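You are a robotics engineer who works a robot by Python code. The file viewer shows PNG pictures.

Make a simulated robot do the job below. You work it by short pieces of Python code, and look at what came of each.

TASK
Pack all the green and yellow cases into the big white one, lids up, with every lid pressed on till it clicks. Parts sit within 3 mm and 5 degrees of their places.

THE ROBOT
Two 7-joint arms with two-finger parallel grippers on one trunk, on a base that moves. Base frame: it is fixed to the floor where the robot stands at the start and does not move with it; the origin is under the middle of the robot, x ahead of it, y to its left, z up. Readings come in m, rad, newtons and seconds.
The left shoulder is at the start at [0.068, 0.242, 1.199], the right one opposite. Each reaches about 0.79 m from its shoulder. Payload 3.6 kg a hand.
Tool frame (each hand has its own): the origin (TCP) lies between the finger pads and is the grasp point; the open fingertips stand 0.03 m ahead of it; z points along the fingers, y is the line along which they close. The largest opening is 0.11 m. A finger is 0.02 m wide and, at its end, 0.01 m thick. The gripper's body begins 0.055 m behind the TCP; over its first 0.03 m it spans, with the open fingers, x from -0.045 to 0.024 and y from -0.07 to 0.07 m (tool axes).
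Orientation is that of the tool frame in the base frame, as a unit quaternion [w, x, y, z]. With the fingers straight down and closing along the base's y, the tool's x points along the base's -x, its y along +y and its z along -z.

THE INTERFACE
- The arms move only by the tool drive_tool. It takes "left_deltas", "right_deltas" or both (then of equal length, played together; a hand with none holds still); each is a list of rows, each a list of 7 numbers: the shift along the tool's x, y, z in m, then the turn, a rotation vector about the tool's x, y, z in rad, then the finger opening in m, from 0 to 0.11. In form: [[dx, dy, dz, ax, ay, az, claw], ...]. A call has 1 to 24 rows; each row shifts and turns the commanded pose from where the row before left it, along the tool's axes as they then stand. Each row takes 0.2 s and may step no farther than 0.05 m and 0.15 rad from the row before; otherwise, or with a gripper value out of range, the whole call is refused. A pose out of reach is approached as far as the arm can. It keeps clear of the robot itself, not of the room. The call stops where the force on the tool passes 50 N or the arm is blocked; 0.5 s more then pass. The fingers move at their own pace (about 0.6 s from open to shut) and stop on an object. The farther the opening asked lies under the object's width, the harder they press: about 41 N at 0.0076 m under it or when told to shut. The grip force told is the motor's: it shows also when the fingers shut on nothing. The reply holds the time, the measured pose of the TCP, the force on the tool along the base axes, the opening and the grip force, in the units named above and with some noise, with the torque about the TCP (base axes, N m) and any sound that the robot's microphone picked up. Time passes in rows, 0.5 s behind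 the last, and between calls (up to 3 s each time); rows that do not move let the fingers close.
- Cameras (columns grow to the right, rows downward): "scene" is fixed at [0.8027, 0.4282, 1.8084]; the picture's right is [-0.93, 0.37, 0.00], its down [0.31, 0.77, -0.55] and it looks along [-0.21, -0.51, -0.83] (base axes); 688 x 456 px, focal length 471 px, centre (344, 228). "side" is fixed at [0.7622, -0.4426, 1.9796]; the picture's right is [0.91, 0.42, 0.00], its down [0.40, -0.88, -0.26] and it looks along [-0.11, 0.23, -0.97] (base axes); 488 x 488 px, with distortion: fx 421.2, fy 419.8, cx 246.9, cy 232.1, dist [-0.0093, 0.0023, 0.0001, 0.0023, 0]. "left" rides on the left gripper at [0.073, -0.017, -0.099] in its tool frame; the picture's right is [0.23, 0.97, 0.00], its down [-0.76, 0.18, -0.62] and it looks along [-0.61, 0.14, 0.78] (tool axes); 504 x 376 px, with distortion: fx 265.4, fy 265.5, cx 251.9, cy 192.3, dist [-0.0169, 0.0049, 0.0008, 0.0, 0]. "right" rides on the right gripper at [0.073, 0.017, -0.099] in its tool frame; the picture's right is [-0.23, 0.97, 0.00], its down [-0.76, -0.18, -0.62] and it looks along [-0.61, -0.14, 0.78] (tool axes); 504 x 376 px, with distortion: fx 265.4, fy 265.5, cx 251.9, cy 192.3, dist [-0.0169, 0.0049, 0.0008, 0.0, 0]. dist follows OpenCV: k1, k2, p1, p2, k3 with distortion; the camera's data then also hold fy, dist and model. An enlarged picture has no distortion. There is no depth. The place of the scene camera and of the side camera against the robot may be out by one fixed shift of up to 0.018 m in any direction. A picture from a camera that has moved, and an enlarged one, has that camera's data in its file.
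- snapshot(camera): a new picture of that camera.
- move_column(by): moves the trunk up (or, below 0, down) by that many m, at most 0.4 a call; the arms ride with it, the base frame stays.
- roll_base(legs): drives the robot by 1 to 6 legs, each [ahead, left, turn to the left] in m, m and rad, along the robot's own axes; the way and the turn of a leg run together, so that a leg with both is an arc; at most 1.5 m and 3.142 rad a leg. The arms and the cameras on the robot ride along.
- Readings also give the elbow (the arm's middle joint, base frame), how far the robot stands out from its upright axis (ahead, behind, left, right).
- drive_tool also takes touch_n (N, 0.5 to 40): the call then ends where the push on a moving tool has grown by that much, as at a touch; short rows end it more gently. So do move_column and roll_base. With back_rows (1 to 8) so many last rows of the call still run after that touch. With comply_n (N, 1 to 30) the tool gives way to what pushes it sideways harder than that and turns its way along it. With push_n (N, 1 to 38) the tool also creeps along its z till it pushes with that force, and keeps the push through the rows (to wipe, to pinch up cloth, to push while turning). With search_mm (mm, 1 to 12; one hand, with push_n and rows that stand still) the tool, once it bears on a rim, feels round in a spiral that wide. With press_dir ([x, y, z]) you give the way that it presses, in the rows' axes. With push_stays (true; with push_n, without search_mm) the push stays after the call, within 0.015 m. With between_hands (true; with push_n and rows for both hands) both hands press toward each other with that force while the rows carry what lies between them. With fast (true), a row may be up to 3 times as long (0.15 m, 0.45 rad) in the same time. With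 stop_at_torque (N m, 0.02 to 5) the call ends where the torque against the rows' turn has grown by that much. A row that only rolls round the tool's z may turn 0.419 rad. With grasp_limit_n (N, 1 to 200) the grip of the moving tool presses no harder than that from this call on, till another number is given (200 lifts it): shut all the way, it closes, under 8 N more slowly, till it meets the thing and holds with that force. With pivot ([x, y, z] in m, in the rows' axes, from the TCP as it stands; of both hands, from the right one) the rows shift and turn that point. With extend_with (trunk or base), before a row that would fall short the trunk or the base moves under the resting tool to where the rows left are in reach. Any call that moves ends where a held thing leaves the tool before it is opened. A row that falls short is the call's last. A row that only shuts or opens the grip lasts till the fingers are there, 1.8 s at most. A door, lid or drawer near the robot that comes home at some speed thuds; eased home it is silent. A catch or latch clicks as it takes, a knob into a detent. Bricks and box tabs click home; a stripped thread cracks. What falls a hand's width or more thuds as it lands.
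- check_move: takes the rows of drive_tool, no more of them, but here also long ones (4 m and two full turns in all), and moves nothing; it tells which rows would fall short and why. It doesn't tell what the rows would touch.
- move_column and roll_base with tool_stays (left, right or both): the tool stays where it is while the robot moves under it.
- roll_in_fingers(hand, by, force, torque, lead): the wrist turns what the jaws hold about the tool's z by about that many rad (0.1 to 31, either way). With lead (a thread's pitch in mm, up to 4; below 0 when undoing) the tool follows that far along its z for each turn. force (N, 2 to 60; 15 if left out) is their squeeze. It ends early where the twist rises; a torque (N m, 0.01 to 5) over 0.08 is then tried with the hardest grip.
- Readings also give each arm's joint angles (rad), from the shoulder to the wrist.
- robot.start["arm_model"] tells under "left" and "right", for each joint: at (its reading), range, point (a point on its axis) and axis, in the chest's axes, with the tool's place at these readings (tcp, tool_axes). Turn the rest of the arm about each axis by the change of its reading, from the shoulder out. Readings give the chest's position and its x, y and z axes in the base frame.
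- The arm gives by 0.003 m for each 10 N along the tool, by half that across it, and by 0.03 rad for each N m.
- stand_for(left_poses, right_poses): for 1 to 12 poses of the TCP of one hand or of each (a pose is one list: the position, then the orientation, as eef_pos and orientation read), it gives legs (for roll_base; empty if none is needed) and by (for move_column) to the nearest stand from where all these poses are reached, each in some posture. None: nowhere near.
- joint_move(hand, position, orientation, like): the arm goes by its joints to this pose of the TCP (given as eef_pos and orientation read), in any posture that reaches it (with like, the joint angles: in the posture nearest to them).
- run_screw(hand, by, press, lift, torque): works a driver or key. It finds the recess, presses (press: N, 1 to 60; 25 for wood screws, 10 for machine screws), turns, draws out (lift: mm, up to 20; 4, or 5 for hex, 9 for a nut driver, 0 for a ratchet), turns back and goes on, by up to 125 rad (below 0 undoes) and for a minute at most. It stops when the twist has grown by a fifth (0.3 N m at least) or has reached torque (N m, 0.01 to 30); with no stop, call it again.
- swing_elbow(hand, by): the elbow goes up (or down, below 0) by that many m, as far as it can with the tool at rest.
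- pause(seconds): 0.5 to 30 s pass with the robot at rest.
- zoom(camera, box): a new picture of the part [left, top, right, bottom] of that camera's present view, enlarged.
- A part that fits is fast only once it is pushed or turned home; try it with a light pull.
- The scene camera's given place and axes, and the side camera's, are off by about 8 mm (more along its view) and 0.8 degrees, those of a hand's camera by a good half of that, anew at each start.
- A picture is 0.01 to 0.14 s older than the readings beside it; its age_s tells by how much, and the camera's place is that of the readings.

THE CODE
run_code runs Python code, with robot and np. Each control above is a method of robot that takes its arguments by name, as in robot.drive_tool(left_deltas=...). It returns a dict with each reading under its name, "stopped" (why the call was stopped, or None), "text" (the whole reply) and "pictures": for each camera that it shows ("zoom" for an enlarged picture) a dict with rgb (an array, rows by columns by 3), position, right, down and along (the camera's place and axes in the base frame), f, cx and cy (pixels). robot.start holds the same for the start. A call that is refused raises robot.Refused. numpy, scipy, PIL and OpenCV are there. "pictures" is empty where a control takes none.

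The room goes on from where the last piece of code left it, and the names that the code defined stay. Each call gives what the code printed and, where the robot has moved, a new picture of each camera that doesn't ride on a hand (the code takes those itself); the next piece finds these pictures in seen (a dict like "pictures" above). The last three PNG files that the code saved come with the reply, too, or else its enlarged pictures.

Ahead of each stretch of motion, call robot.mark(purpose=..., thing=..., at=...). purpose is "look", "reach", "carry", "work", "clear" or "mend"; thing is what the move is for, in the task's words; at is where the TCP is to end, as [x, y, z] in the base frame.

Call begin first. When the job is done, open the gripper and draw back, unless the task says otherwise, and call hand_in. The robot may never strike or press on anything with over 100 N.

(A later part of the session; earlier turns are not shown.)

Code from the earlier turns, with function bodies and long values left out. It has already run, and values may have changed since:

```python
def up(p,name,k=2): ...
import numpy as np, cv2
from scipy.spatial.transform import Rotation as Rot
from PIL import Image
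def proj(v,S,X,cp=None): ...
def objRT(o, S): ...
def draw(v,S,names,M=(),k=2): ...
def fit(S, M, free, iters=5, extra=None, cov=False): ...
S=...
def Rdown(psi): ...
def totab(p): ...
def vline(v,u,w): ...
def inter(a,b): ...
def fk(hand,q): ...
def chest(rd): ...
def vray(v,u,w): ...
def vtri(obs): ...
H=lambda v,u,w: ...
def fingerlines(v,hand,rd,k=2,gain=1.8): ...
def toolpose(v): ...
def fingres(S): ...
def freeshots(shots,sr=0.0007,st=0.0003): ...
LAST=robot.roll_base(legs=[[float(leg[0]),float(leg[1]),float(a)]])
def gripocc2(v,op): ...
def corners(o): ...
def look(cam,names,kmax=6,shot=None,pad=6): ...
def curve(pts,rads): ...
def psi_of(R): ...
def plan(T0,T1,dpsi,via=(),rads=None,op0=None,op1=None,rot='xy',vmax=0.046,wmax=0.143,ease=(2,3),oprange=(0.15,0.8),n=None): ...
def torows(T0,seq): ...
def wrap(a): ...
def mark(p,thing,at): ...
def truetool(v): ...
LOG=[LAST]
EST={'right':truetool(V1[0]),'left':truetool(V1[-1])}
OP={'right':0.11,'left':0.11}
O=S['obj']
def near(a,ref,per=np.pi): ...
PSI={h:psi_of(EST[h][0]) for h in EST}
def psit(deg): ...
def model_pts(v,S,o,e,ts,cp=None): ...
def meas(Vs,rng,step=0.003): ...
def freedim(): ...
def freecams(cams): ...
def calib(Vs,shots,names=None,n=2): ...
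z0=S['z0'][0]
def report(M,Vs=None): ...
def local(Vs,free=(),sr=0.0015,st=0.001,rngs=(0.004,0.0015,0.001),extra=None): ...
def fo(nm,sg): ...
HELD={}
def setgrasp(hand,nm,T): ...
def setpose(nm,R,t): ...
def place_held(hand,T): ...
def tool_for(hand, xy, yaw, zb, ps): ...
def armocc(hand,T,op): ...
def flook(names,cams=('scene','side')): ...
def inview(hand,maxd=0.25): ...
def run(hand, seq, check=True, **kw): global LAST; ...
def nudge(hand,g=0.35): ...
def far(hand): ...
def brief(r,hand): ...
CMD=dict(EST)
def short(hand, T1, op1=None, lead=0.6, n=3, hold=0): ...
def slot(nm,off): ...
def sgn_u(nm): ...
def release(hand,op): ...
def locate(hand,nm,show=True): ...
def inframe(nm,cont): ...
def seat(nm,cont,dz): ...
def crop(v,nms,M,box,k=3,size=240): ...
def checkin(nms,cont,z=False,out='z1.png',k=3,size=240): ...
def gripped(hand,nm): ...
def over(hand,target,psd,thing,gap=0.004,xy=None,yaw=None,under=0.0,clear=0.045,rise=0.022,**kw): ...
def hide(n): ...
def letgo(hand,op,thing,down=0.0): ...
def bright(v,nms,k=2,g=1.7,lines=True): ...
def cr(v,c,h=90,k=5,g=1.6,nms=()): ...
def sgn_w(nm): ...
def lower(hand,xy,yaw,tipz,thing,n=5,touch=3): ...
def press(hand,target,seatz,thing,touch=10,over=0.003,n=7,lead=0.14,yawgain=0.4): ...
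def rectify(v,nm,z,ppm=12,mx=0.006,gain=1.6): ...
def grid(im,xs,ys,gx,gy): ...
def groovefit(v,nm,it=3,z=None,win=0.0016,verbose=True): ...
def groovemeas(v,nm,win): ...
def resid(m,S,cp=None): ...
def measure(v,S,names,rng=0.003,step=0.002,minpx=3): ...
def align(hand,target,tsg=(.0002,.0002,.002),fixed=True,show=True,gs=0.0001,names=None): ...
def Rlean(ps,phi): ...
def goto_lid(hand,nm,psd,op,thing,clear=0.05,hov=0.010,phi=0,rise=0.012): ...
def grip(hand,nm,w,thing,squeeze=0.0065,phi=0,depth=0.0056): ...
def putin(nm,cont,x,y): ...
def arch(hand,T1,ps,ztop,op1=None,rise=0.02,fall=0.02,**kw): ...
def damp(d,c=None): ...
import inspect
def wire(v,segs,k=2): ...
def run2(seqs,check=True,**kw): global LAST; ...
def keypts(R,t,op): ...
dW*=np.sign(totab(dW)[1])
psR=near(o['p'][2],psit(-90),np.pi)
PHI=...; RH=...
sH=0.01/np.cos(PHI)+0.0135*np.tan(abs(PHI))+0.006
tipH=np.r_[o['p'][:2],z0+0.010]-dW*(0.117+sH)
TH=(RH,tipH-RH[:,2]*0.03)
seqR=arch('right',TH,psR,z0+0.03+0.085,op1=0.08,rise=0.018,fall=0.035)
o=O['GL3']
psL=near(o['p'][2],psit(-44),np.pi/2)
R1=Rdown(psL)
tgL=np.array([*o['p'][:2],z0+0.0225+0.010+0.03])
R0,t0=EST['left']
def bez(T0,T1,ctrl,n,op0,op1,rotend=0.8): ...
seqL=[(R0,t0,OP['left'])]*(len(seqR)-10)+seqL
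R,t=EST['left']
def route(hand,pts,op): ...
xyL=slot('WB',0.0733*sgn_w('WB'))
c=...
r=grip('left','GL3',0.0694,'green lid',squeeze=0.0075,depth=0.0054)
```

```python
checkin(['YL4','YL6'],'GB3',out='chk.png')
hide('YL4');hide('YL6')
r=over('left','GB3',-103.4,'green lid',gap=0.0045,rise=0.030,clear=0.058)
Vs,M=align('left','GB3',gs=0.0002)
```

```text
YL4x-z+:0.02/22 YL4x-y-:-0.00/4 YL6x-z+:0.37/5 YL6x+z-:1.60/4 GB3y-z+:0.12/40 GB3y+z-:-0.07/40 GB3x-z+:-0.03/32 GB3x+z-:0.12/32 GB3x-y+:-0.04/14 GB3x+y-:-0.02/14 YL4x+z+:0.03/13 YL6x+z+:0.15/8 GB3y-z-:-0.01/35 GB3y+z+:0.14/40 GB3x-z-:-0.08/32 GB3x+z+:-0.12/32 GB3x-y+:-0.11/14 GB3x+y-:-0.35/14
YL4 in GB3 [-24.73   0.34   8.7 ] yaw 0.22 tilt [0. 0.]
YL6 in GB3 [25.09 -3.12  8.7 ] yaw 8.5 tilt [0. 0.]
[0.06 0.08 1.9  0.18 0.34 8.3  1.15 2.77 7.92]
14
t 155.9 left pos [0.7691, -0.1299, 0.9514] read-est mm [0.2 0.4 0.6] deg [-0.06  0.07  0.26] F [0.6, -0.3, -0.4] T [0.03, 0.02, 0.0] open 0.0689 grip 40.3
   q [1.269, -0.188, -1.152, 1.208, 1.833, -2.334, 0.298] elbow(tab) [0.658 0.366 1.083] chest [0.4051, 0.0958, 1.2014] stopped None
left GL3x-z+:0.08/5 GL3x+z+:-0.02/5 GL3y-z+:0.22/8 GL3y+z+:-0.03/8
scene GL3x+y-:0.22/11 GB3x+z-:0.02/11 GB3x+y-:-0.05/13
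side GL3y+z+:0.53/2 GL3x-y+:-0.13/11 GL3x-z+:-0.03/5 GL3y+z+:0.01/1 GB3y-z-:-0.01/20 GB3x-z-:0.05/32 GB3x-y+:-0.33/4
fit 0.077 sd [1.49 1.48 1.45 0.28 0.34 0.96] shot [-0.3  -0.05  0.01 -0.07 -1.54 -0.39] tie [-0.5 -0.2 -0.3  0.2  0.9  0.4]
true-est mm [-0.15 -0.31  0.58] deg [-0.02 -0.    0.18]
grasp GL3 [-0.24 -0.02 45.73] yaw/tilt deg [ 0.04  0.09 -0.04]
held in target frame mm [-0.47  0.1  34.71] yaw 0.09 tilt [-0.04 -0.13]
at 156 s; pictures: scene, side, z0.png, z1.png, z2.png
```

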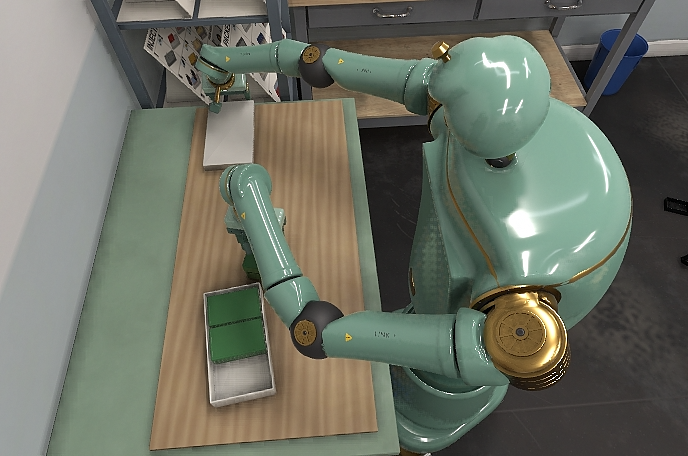

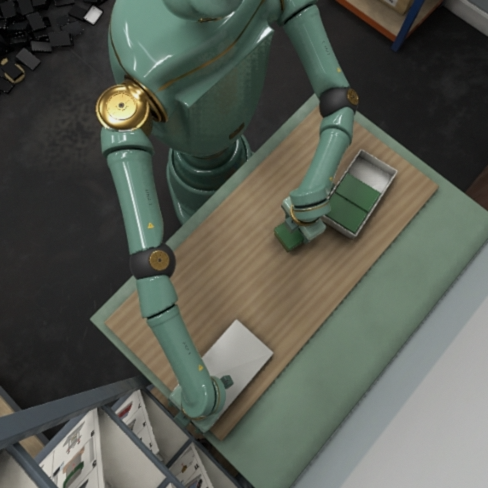

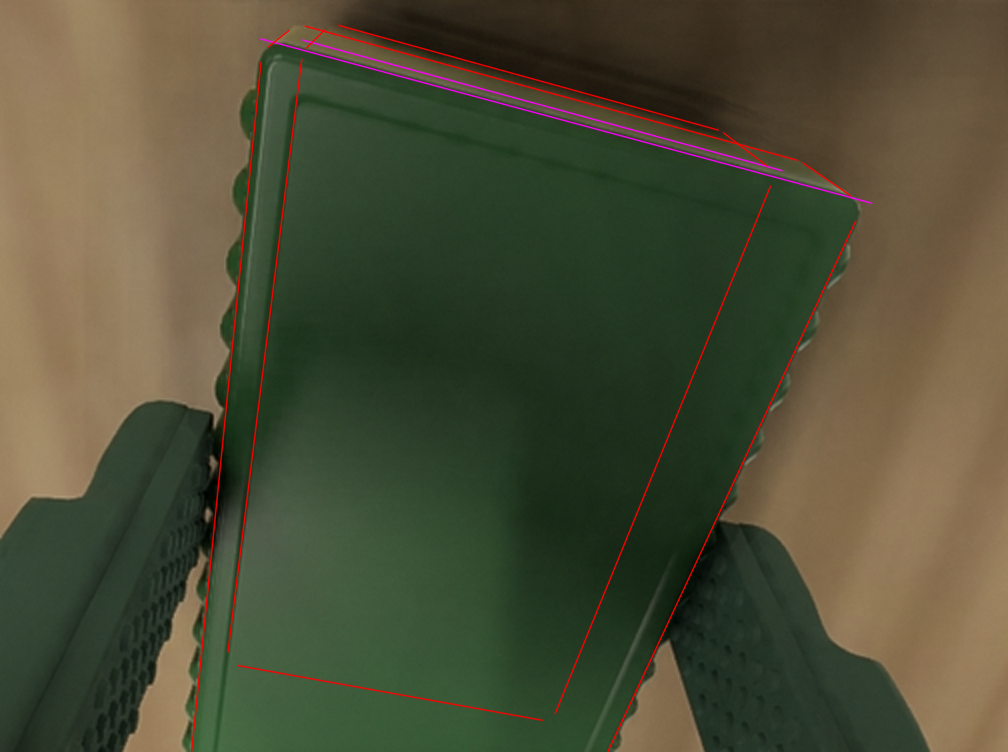

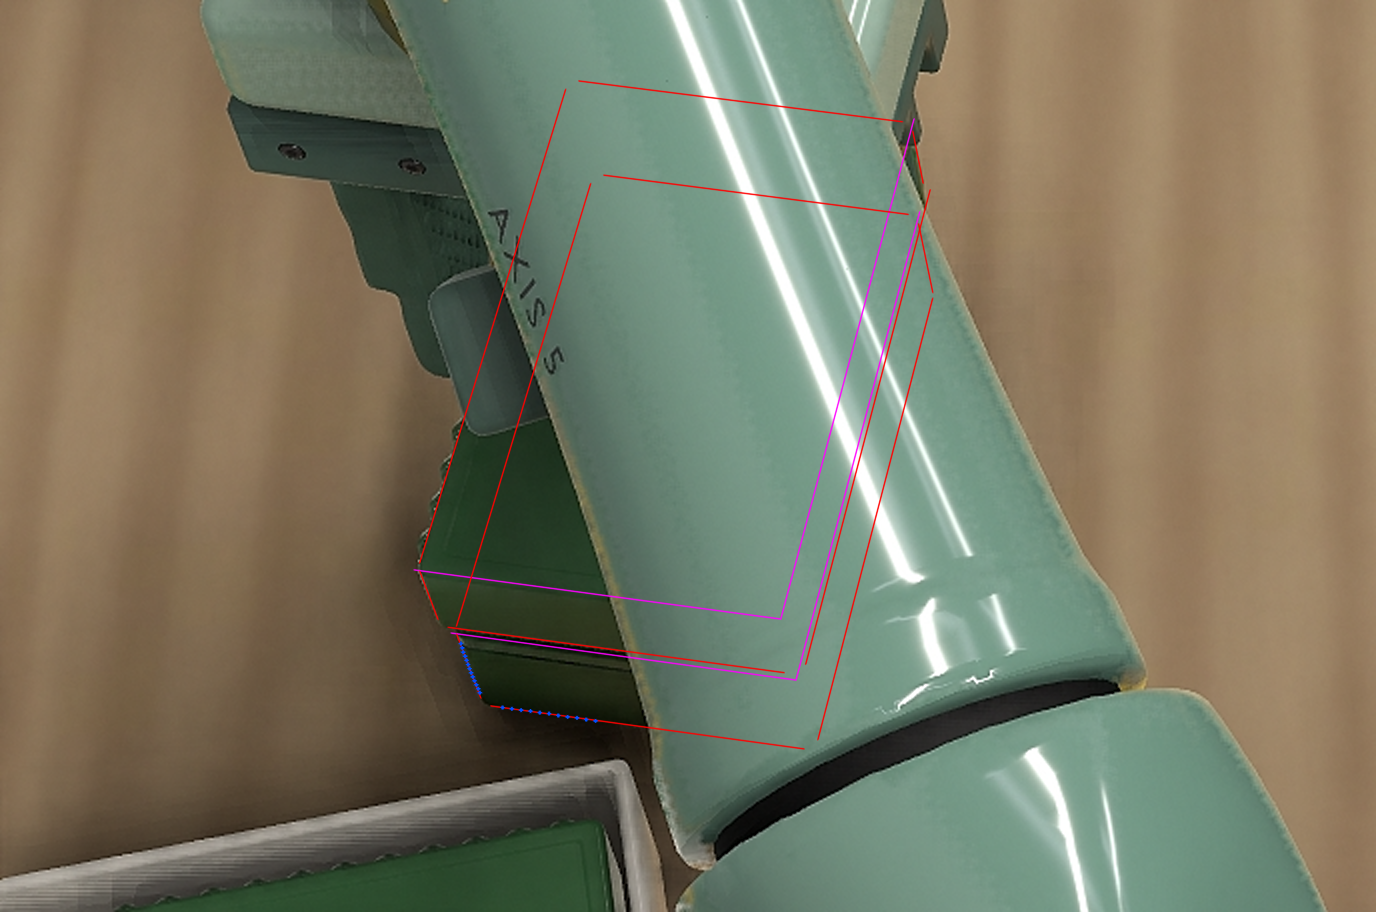

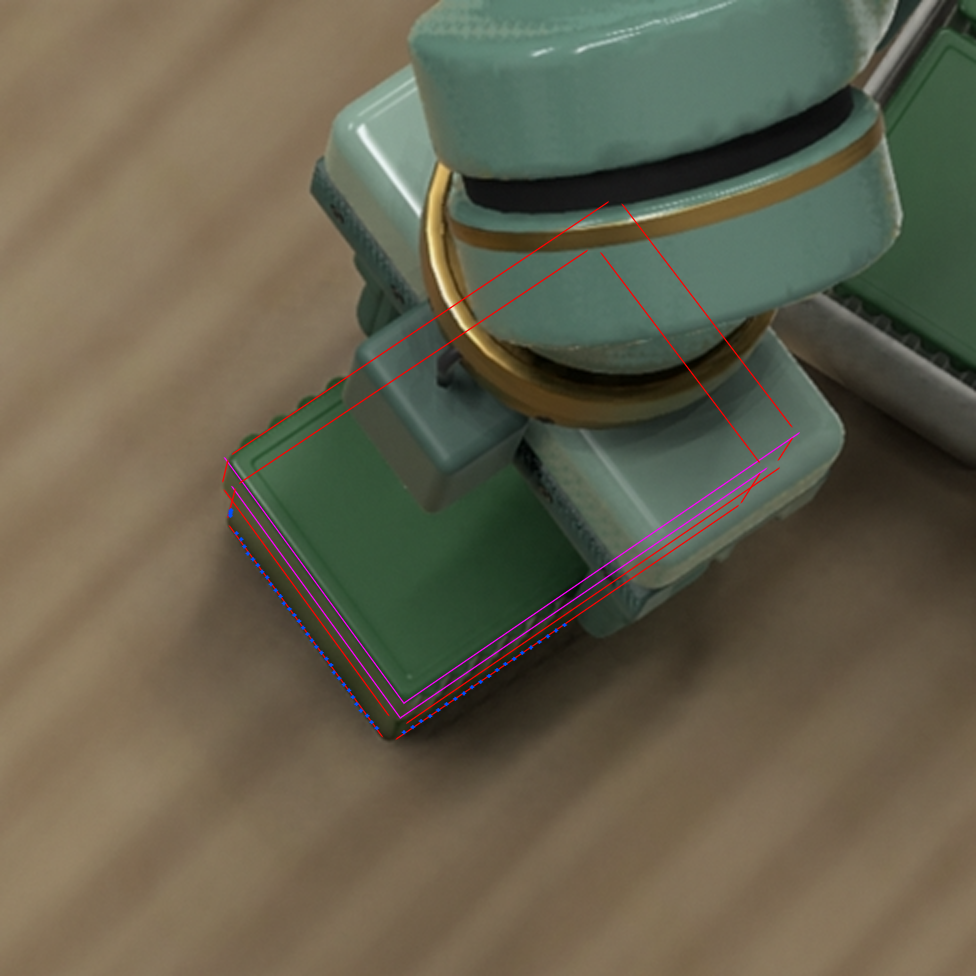

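View /workdir/runs/start0/chk.png

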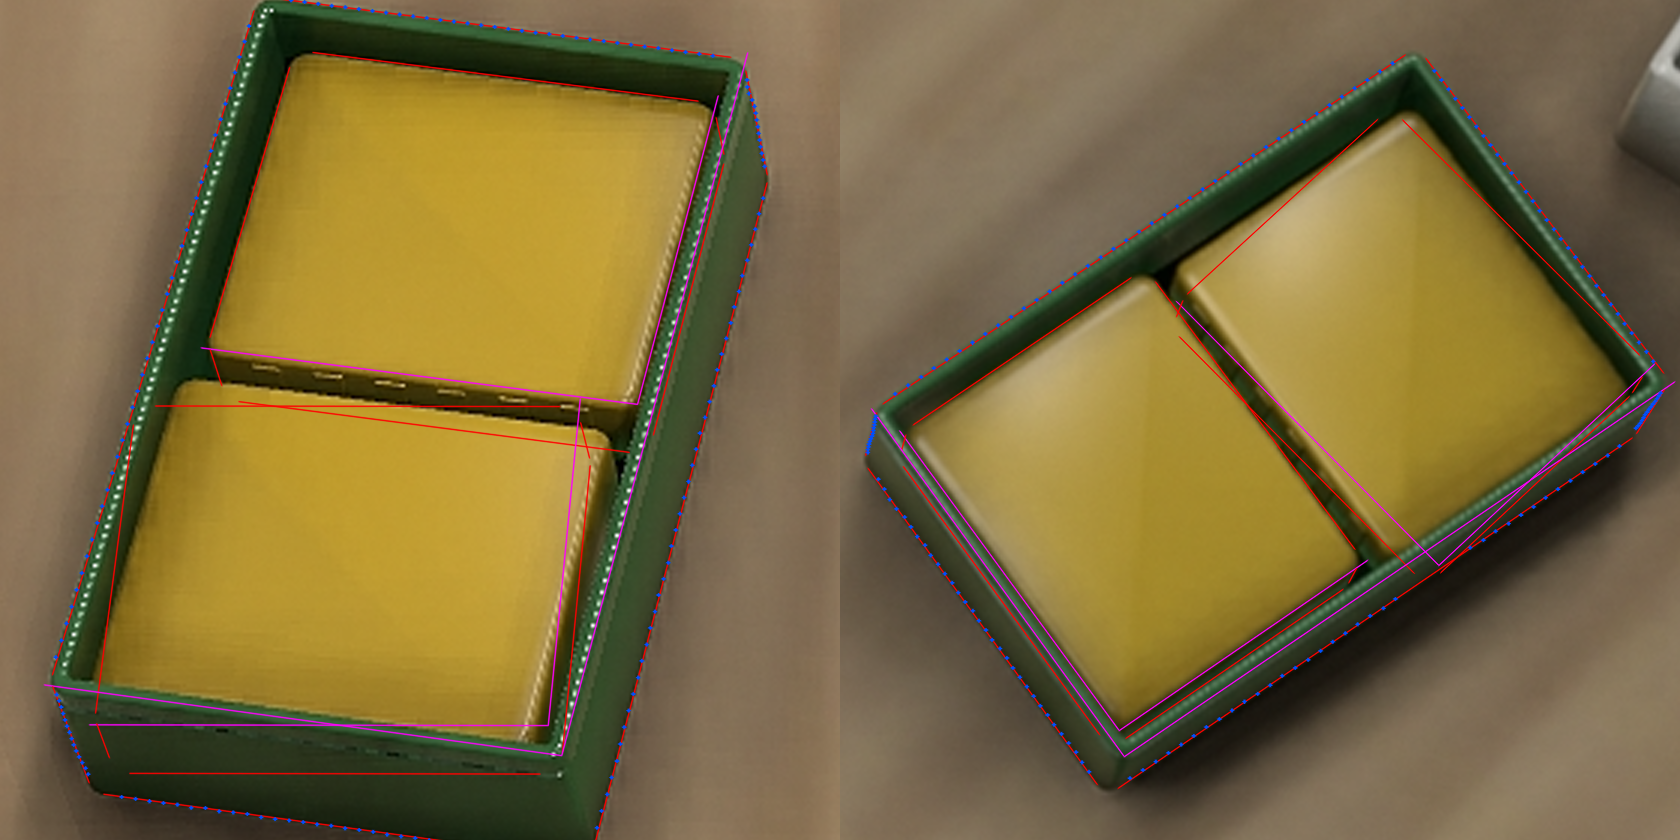

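```python
r=press('left','GB3',0.009,'green lid',touch=14,over=0.004,n=9,lead=0.11)
Vs,M=align('left','GB3',tsg=(.001,.001,.02),gs=0.0003)
```

```text
t 158.6 left pos [0.7706, -0.1287, 0.9284] read-est mm [1.7 1.8 6.7] deg [ 0.11  0.03 -0.03] F [0.0, -2.0, 2.2] T [0.12, -0.09, 0.0] open 0.0689 grip 41.1
   q [1.222, -0.187, -1.159, 1.189, 1.745, -2.278, 0.234] elbow(tab) [0.648 0.368 1.067] chest [0.4048, 0.0959, 1.2014] stopped stopped in row 9 (left hand): the force on the tool changed by as much as was asked; the commanded pose now lies on the row's line, as far along as the tool got
   >> stopped in row 9 (left hand) : the force on the tool changed by as much as was asked; the commanded pose now lies on the row's line, as far along as the tool got
left GL3x+z+:0.02/5 GL3y-z+:0.13/8 GL3y+z+:-0.05/8
scene GL3x+y-:-0.43/11 GL3x+z+:-0.00/1
side GL3x-z+:-0.02/5 GL3y-z+:0.14/2 GL3y+z+:-0.25/1
fit 0.102 sd [1.48 1.48 1.45 0.26 0.21 0.38] shot [-0.36  0.16  0.13 -0.34 -1.73 -0.15] tie [ 0.6  0.9  0.5  0.  -0.6  0.2]
true-est mm [-0.74  0.32 -2.24] deg [ 0.13 -0.07  0.05]
grasp GL3 [ 0.04  0.01 45.58] yaw/tilt deg [ 0.1   0.24 -0.05]
held in target frame mm [2.41 0.31 9.61] yaw 0.05 tilt [-0.04 -0.14]
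at 159 s; pictures: scene, side, z0.png, z1.png, z2.png
```

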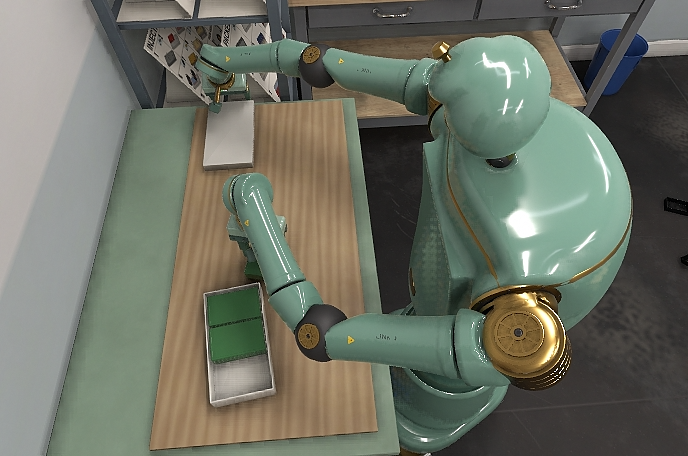

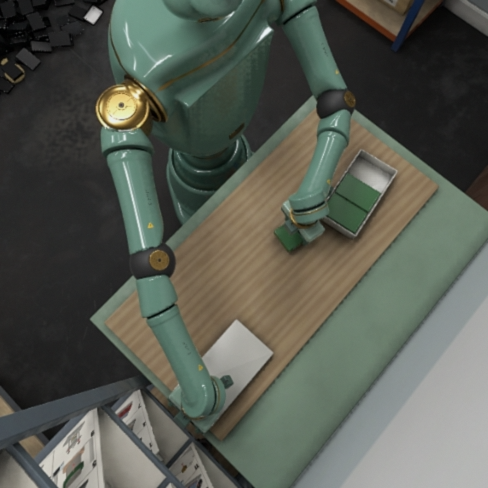

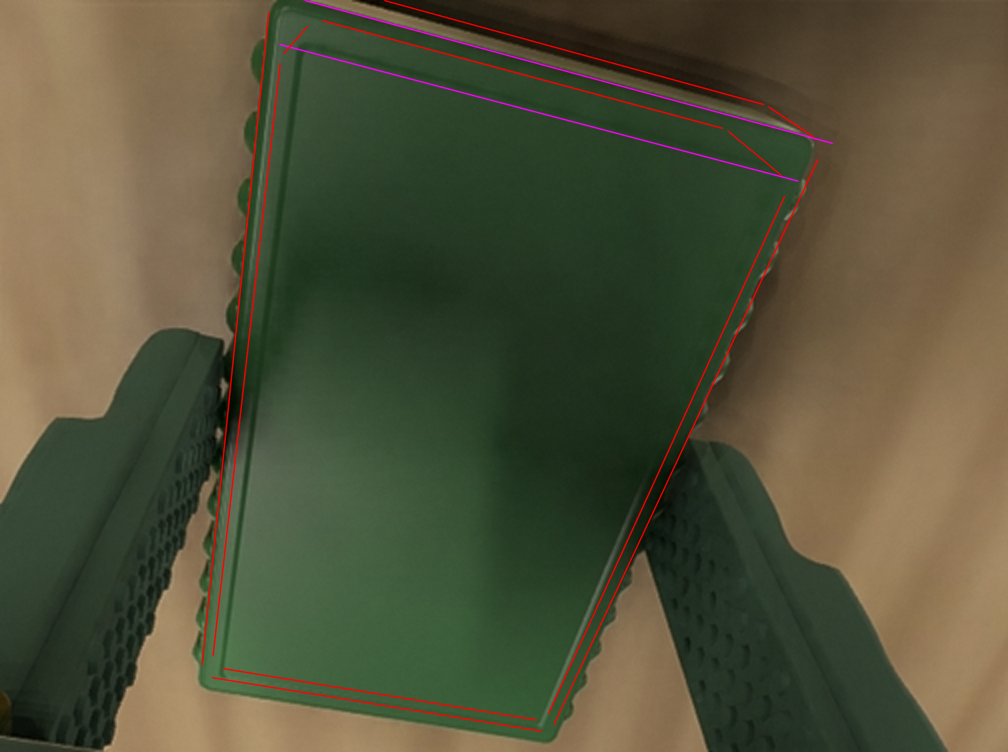

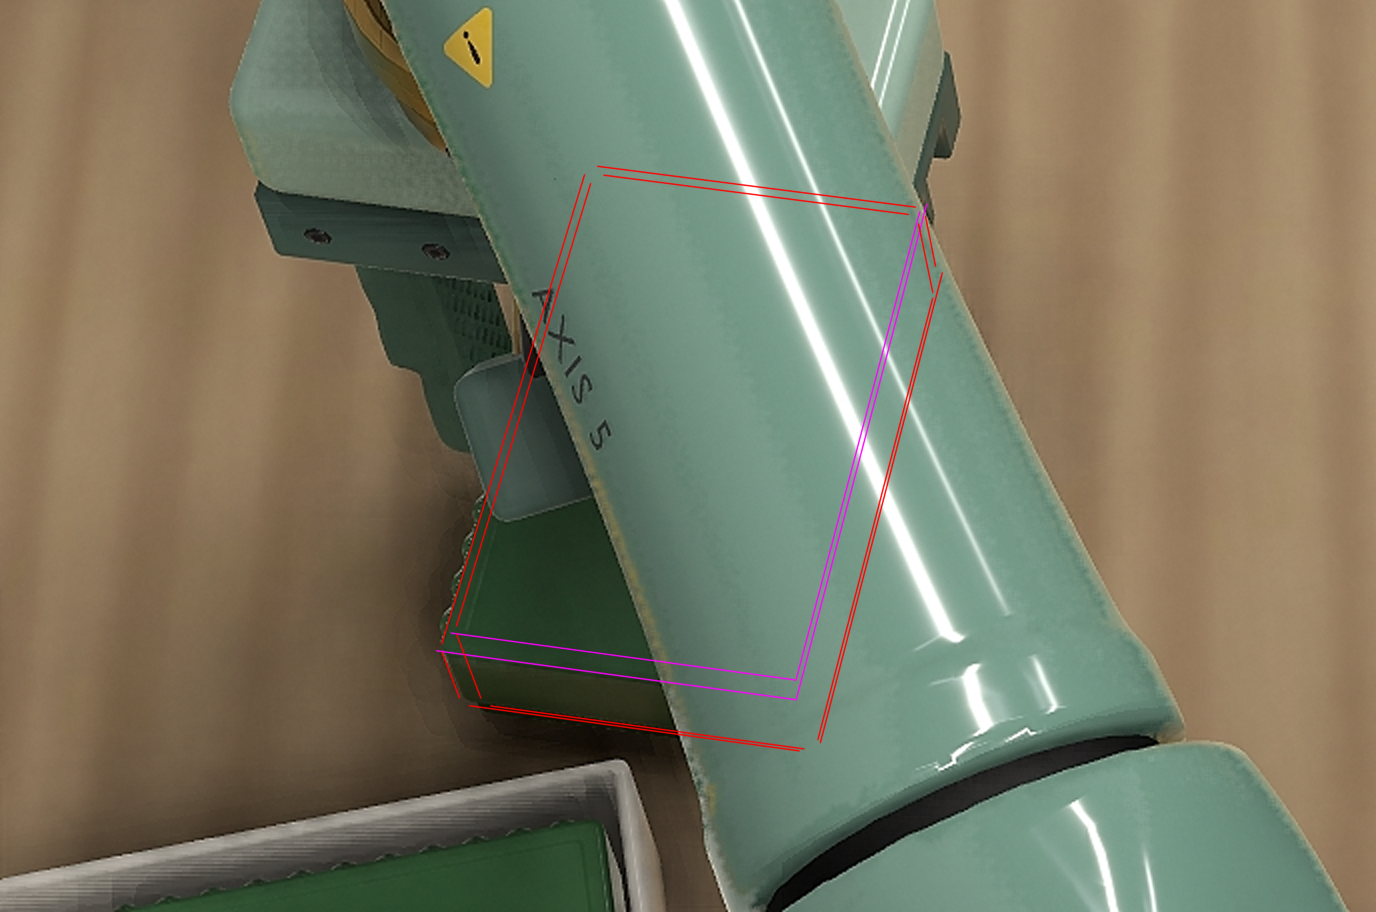

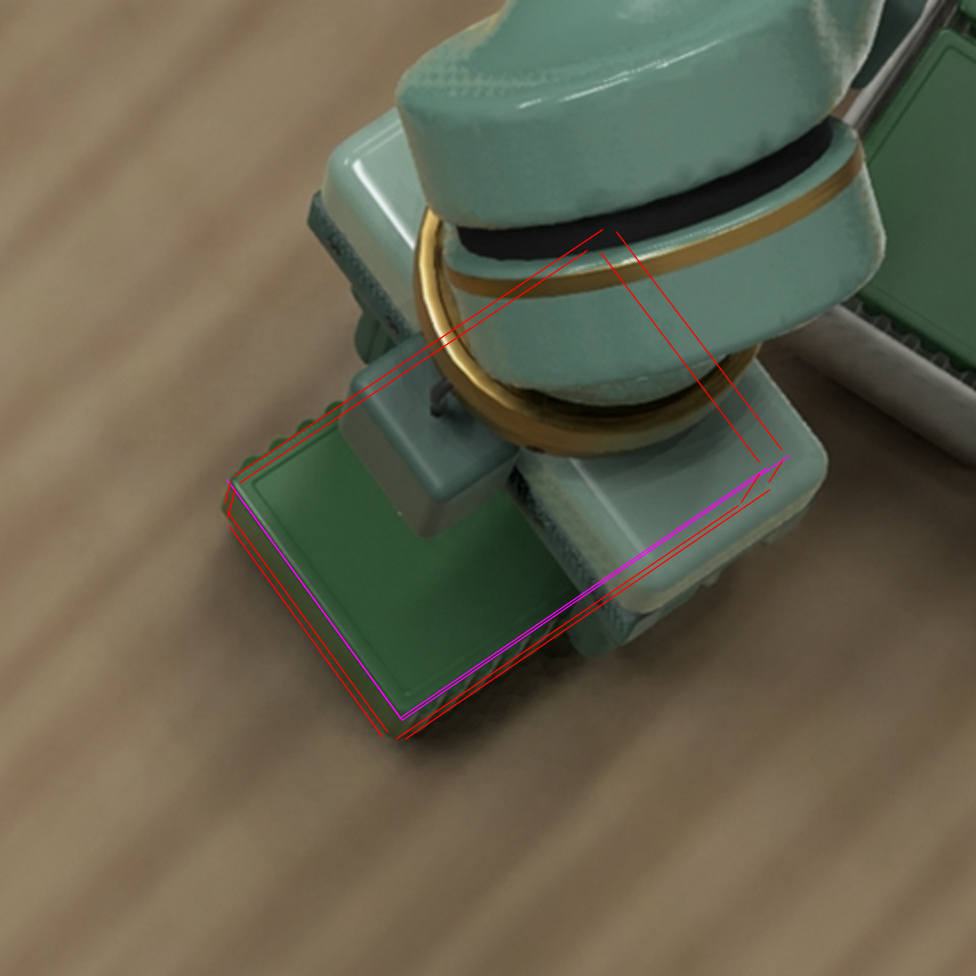

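```python
print(r['text'])
pl=robot.snapshot(camera='left')['pictures']['left'];up(pl,'z0.png',2)
Vf=flook(['GL3'])
for i,v in enumerate(Vf):Image.fromarray(np.clip(cv2.resize(v.rgb.astype(np.float32),None,fx=2,fy=2,interpolation=cv2.INTER_CUBIC)*1.5,0,255).astype(np.uint8)).save('z%d.png'%(i+1))
```

```text
t: 158.6
left_eef_pos: [0.7706, -0.1287, 0.9284]
left_orientation: [-0.002, 0.87, 0.494, 0.002]
left_contact_force: [0.0, -2.0, 2.2]
left_wrist_torque: [0.12, -0.09, 0.0]
left_opening: 0.0689
left_finger_force: 41.1
left_joint angles: [1.222, -0.187, -1.159, 1.189, 1.745, -2.278, 0.234]
left_elbow: [0.7294, 0.1549, 1.0671]
right_eef_pos: [0.7085, -0.6602, 0.906]
right_orientation: [0.128, 0.786, 0.579, -0.173]
right_contact_force: [-0.2, 0.0, -0.6]
right_wrist_torque: [-0.01, 0.01, 0.01]
right_opening: 0.08
right_finger_force: 0.0
right_joint angles: [1.546, 0.686, -1.944, 0.37, -1.993, 1.368, -2.182]
right_elbow: [0.5303, -0.3877, 1.1463]
left joints allow a turn about the tool's z of: [3.142, -2.793]
trunk travel left (down, up): [-0.315, 0.448]
robot x, y, heading: [0.3588, 0.1126, -0.32]
stands out: [0.634, 0.318, 0.304, 0.643]
chest position: [0.4048, 0.0959, 1.2014]
chest axes: [[0.9394, -0.3152, -0.1349], [0.3181, 0.948, 0.0002], [0.1278, -0.0431, 0.9909]]
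stopped in row 9 (left hand): the force on the tool changed by as much as was asked; the commanded pose now lies on the row's line, as far along as the tool got
at 159 s; pictures: z0.png, z1.png, z2.png
```

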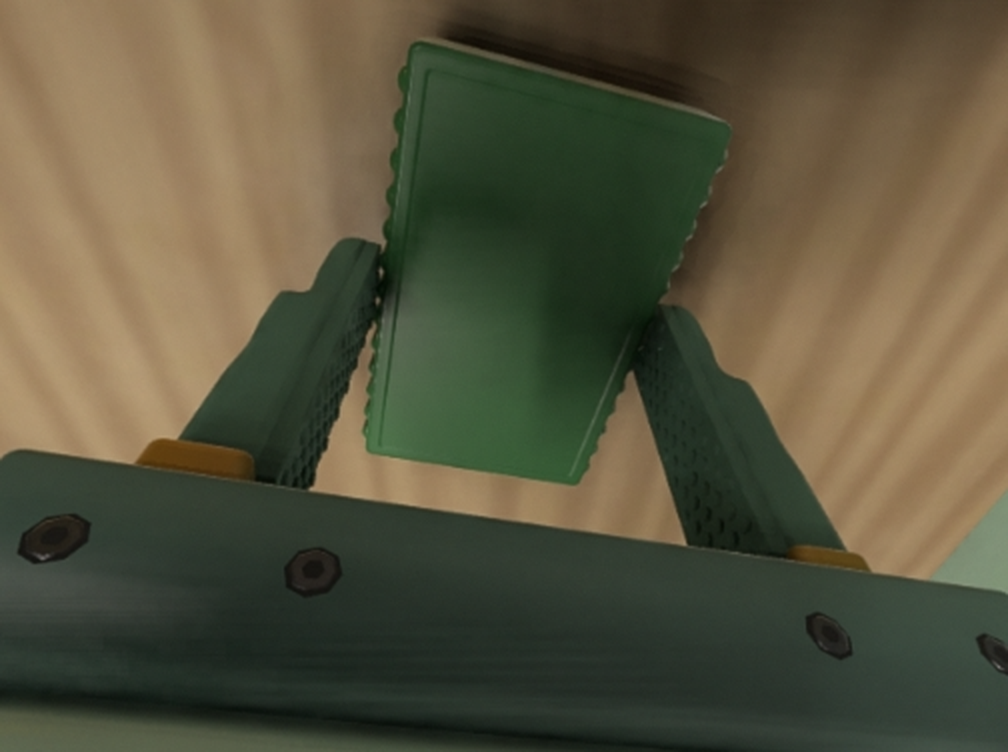

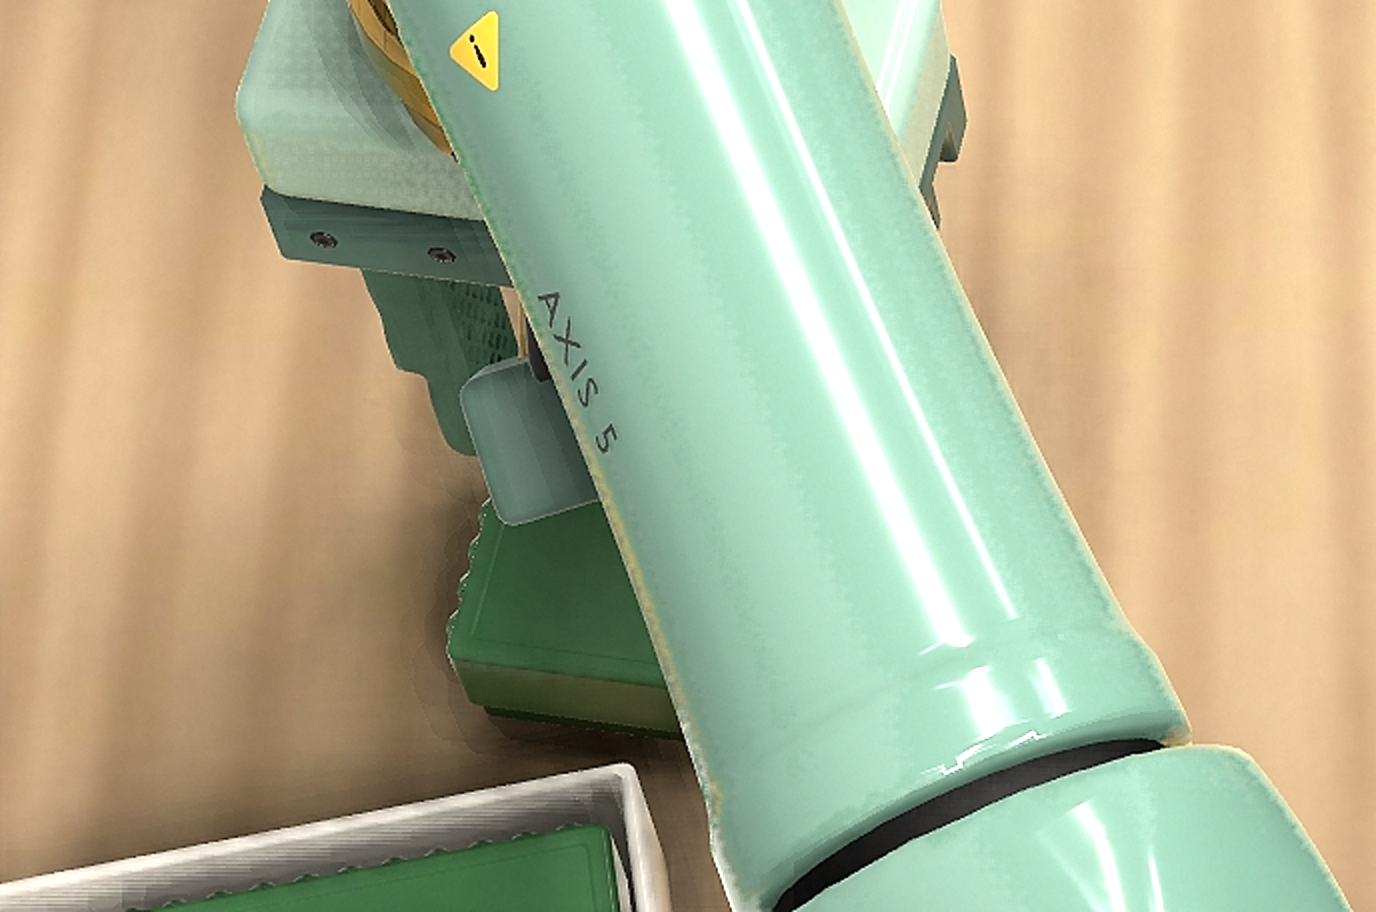

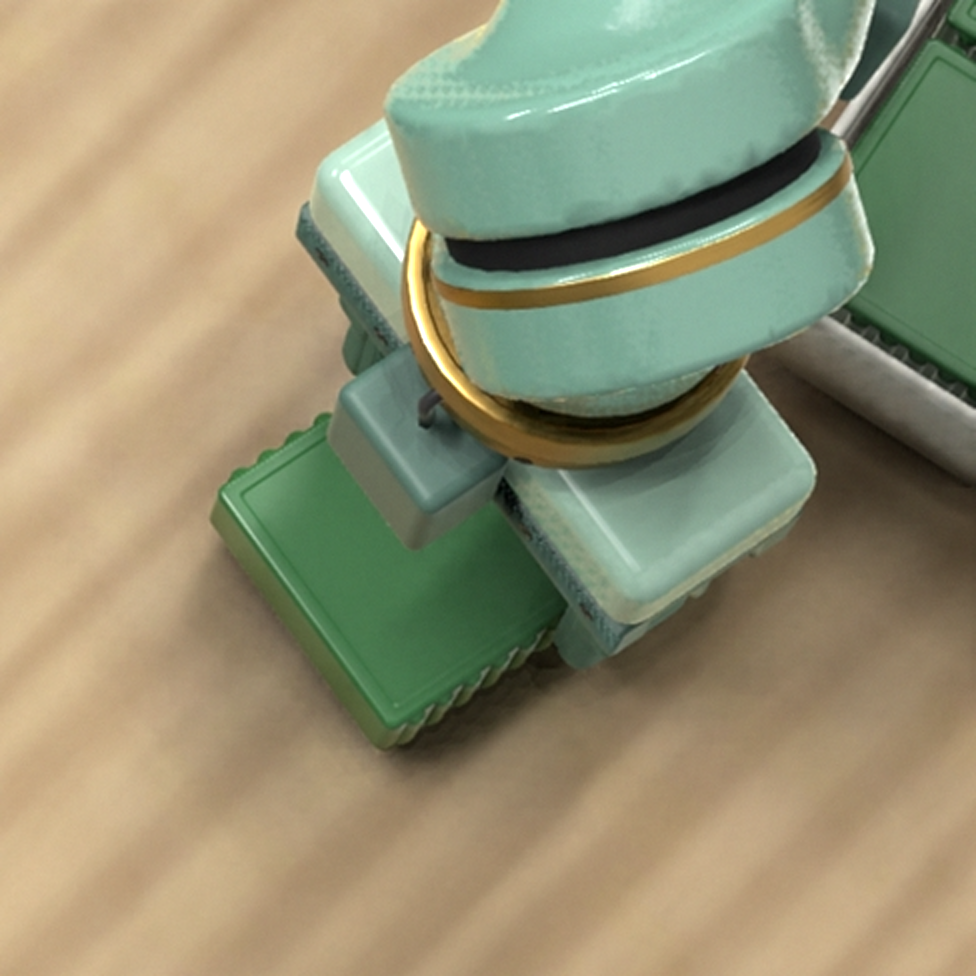

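```python
from scipy.optimize import least_squares
Vh=look('left',['GL3']);v=Vh[0];S['shot'].setdefault(v.shot,np.zeros(6))
print(v.shot,S['shot'].get(v.shot))
Image.fromarray(np.clip(cv2.resize(v.rgb.astype(np.float32),None,fx=2,fy=2,interpolation=cv2.INTER_CUBIC)*1.7,0,255).astype(np.uint8)).save('z0.png')
print(HELD['left'],O['GL3'],O['GB3'])
```

```text
l150 [0. 0. 0. 0. 0. 0.]
['GL3', array([[ 1.    ,  0.0017,  0.0041],
       [ 0.0017, -1.    , -0.0009],
       [ 0.0041,  0.0009, -1.    ]]), array([0.    , 0.    , 0.0456])] {'t': 'gl', 'p': array([ 0.77  , -0.1281,  1.0325,  0.0096, -0.0007, -0.0025])} {'t': 'gb', 'p': array([ 0.7691, -0.1303,  1.0317,  0.    ,  0.    ,  0.    ])}
at 159 s; pictures: z0.png
```

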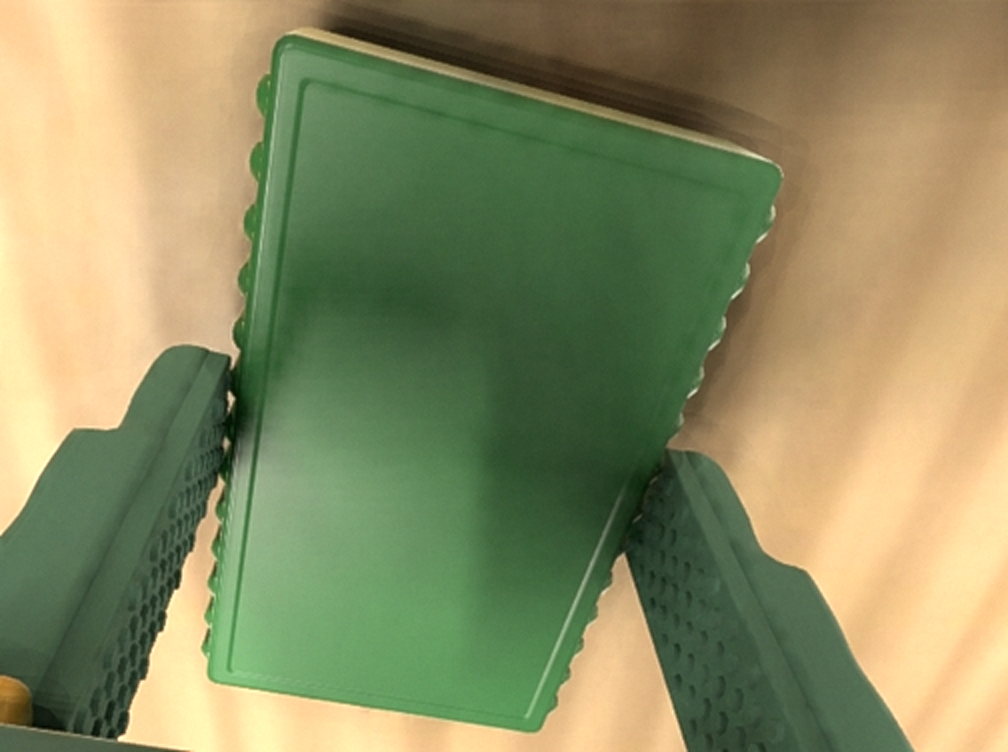

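```python
d=S['dim']['gl'];px=np.array([[278,30],[787,165],[539,734],[207,682]])/2
def res(p,ret=False):
    O['GL3']['p'][:]=p;R,t=objRT(O['GL3'],S)
    C=np.array([[sx*d[0]/2,sy*d[1]/2,d[2]] for sx in(-1,1) for sy in(-1,1)])@R.T+t
    uv,_=proj(v,S,C)
    idx=[np.argmin(np.linalg.norm(uv-q,axis=1)) for q in px]
    return (uv[idx]-px).ravel()
p0=O['GL3']['p'].copy();s=least_squares(res,p0,x_scale=[1e-3,1e-3,1e-2,1e-3,1e-2,1e-2]);print(s.fun.round(1),s.x,np.degrees(s.x[4:]))
O['GL3']['p'][:]=s.x
Va=Vh+flook(['GL3','GB3'])
M,e,sd=local(Va,[(('obj','GL3'),j,None,0.01 if j in(0,1,3) else 0.1) for j in range(6)],rngs=(0.002,0.0015,0.001));report(M);inframe('GL3','GB3')
T=truetool(v);print('tool',T[1],np.degrees(Rot.from_matrix(T[0]@Rdown(PSI['left']).T).as_rotvec()))
Ro,to=objRT(O['GL3'],S);print('in tool',(T[0].T@(to-T[1])*1e3).round(2),np.degrees(Rot.from_matrix(T[0].T@Ro@np.diag([1,-1,-1])).as_rotvec()).round(2))
for sx in(-1,1):print('end',sx,(to+Ro@np.array([sx*d[0]/2,0,0]))[2]-z0)
for i,vv in enumerate([x for x in Va if x.names==['GL3']]):Image.fromarray(draw(vv,S,['GL3'],M,k=2)).save('z%d.png'%i)
```

```text
[-0.1 -0.2 -0.1  0.3  0.4 -0.1 -0.1 -0. ] [ 0.7698 -0.1278  1.0349  0.0082  0.003   0.0552] [0.171  3.1615]
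GL3x-z+:-0.08/4 GL3x+z+:0.02/5 GL3y-z+:0.18/5 GL3y+z+:0.05/8 GL3x+y-:-0.22/11 GL3y+z+:0.23/2 GL3x-y+:0.50/4 GL3y-z+:0.04/2 GL3y+z+:0.07/1 GB3x-z-:-0.60/6
GL3 in GB3 [0.57 0.37 9.79] yaw 0.01 tilt [1.45 5.47]
tool [ 0.7707 -0.128   0.9261] [ 0.3368 -0.2018  0.234 ]
in tool [-2.57 -0.61 45.28] [ 1.46 -5.86  0.15]
end -1 0.014883148674326274
end 1 0.00469786678341777
at 159 s; pictures: z0.png, z1.png, z2.png
```

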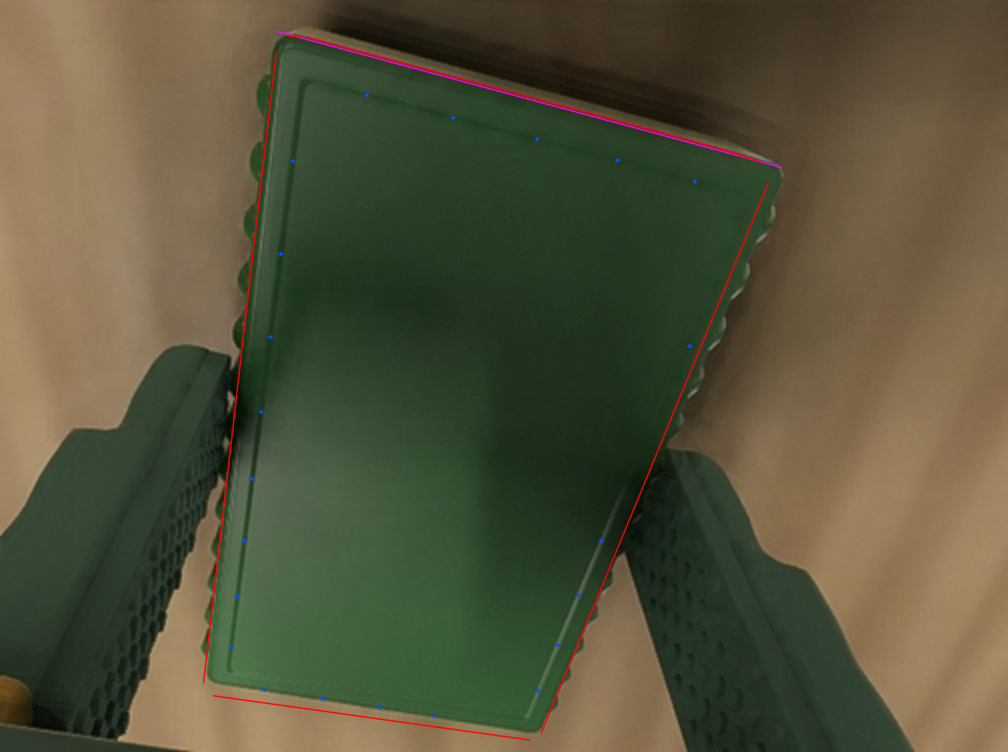

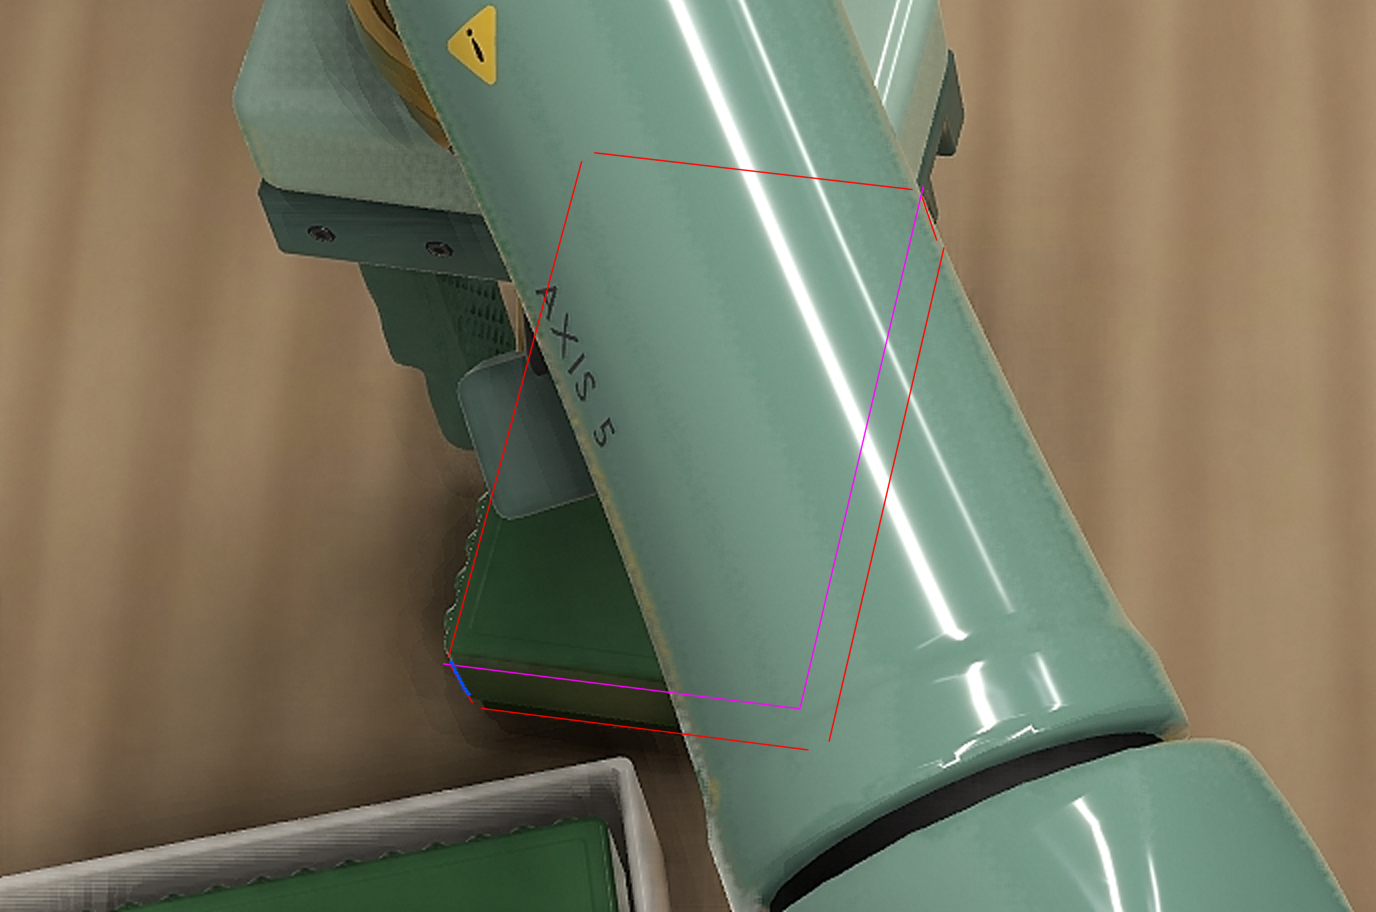

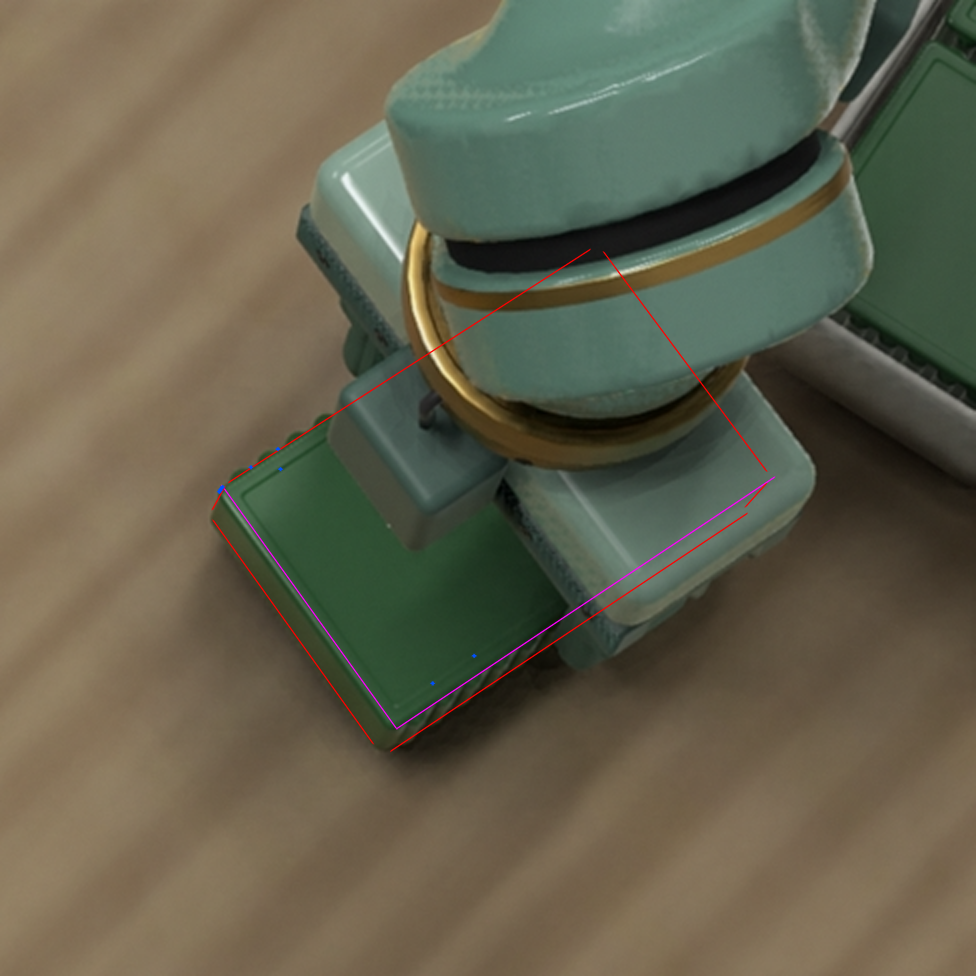

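```python
O['GL3']['p'][:]=s.x;S['shot'][v.shot]=np.zeros(6)
F6=[(('obj','GL3'),j,None,0.01 if j in(0,1,3) else 0.1) for j in range(6)]
for rng in(0.0009,0.0007,0.0007):
    M=meas([v],rng,0.002)
    for m in M:m['rob']=0
    fit(S,M,F6,4)
report(M)
T=truetool(v);Ro,to=objRT(O['GL3'],S);print('in tool',(T[0].T@(to-T[1])*1e3).round(2),np.degrees(Rot.from_matrix(T[0].T@Ro@np.diag([1,-1,-1])).as_rotvec()).round(2),T[1],np.degrees(O['GL3']['p'][4:]))
M,e,sd=local(Va,F6,rngs=(0.0009,0.0009));report(M);inframe('GL3','GB3')
T=truetool(v);Ro,to=objRT(O['GL3'],S);print('in tool',(T[0].T@(to-T[1])*1e3).round(2),np.degrees(Rot.from_matrix(T[0].T@Ro@np.diag([1,-1,-1])).as_rotvec()).round(2),T[1])
for sx in(-1,1):print('end',sx,(to+Ro@np.array([sx*d[0]/2,0,0]))[2]-z0)
for i,vv in enumerate([x for x in Va if x.names==['GL3']]):Image.fromarray(draw(vv,S,['GL3'],M,k=2)).save('z%d.png'%i)
```

```text
GL3x-z+:0.00/5 GL3x+z+:0.00/5 GL3y-z+:-0.00/6 GL3y+z+:0.00/8
in tool [-1.28  0.07 45.69] [-0.35 -2.91  0.01] [ 0.7702 -0.1266  0.9263] [-0.3412  2.5073]
GL3x-z+:0.02/5 GL3x+z+:-0.00/5 GL3y-z+:0.01/6 GL3y+z+:-0.02/8 GL3x+y-:-0.91/11 GL3y+z+:0.59/2 GL3y-z+:0.14/2 GL3y+z+:-0.16/1 GB3x-z-:-0.67/15
GL3 in GB3 [2.34 0.04 9.72] yaw 0.12 tilt [-0.06  2.47]
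in tool [-1.24 -0.03 45.61] [-0.06 -2.86  0.03] [ 0.7707 -0.1275  0.9263]
end -1 0.012017911447923524
end 1 0.00742073096447049
at 159 s; pictures: z0.png, z1.png, z2.png
```

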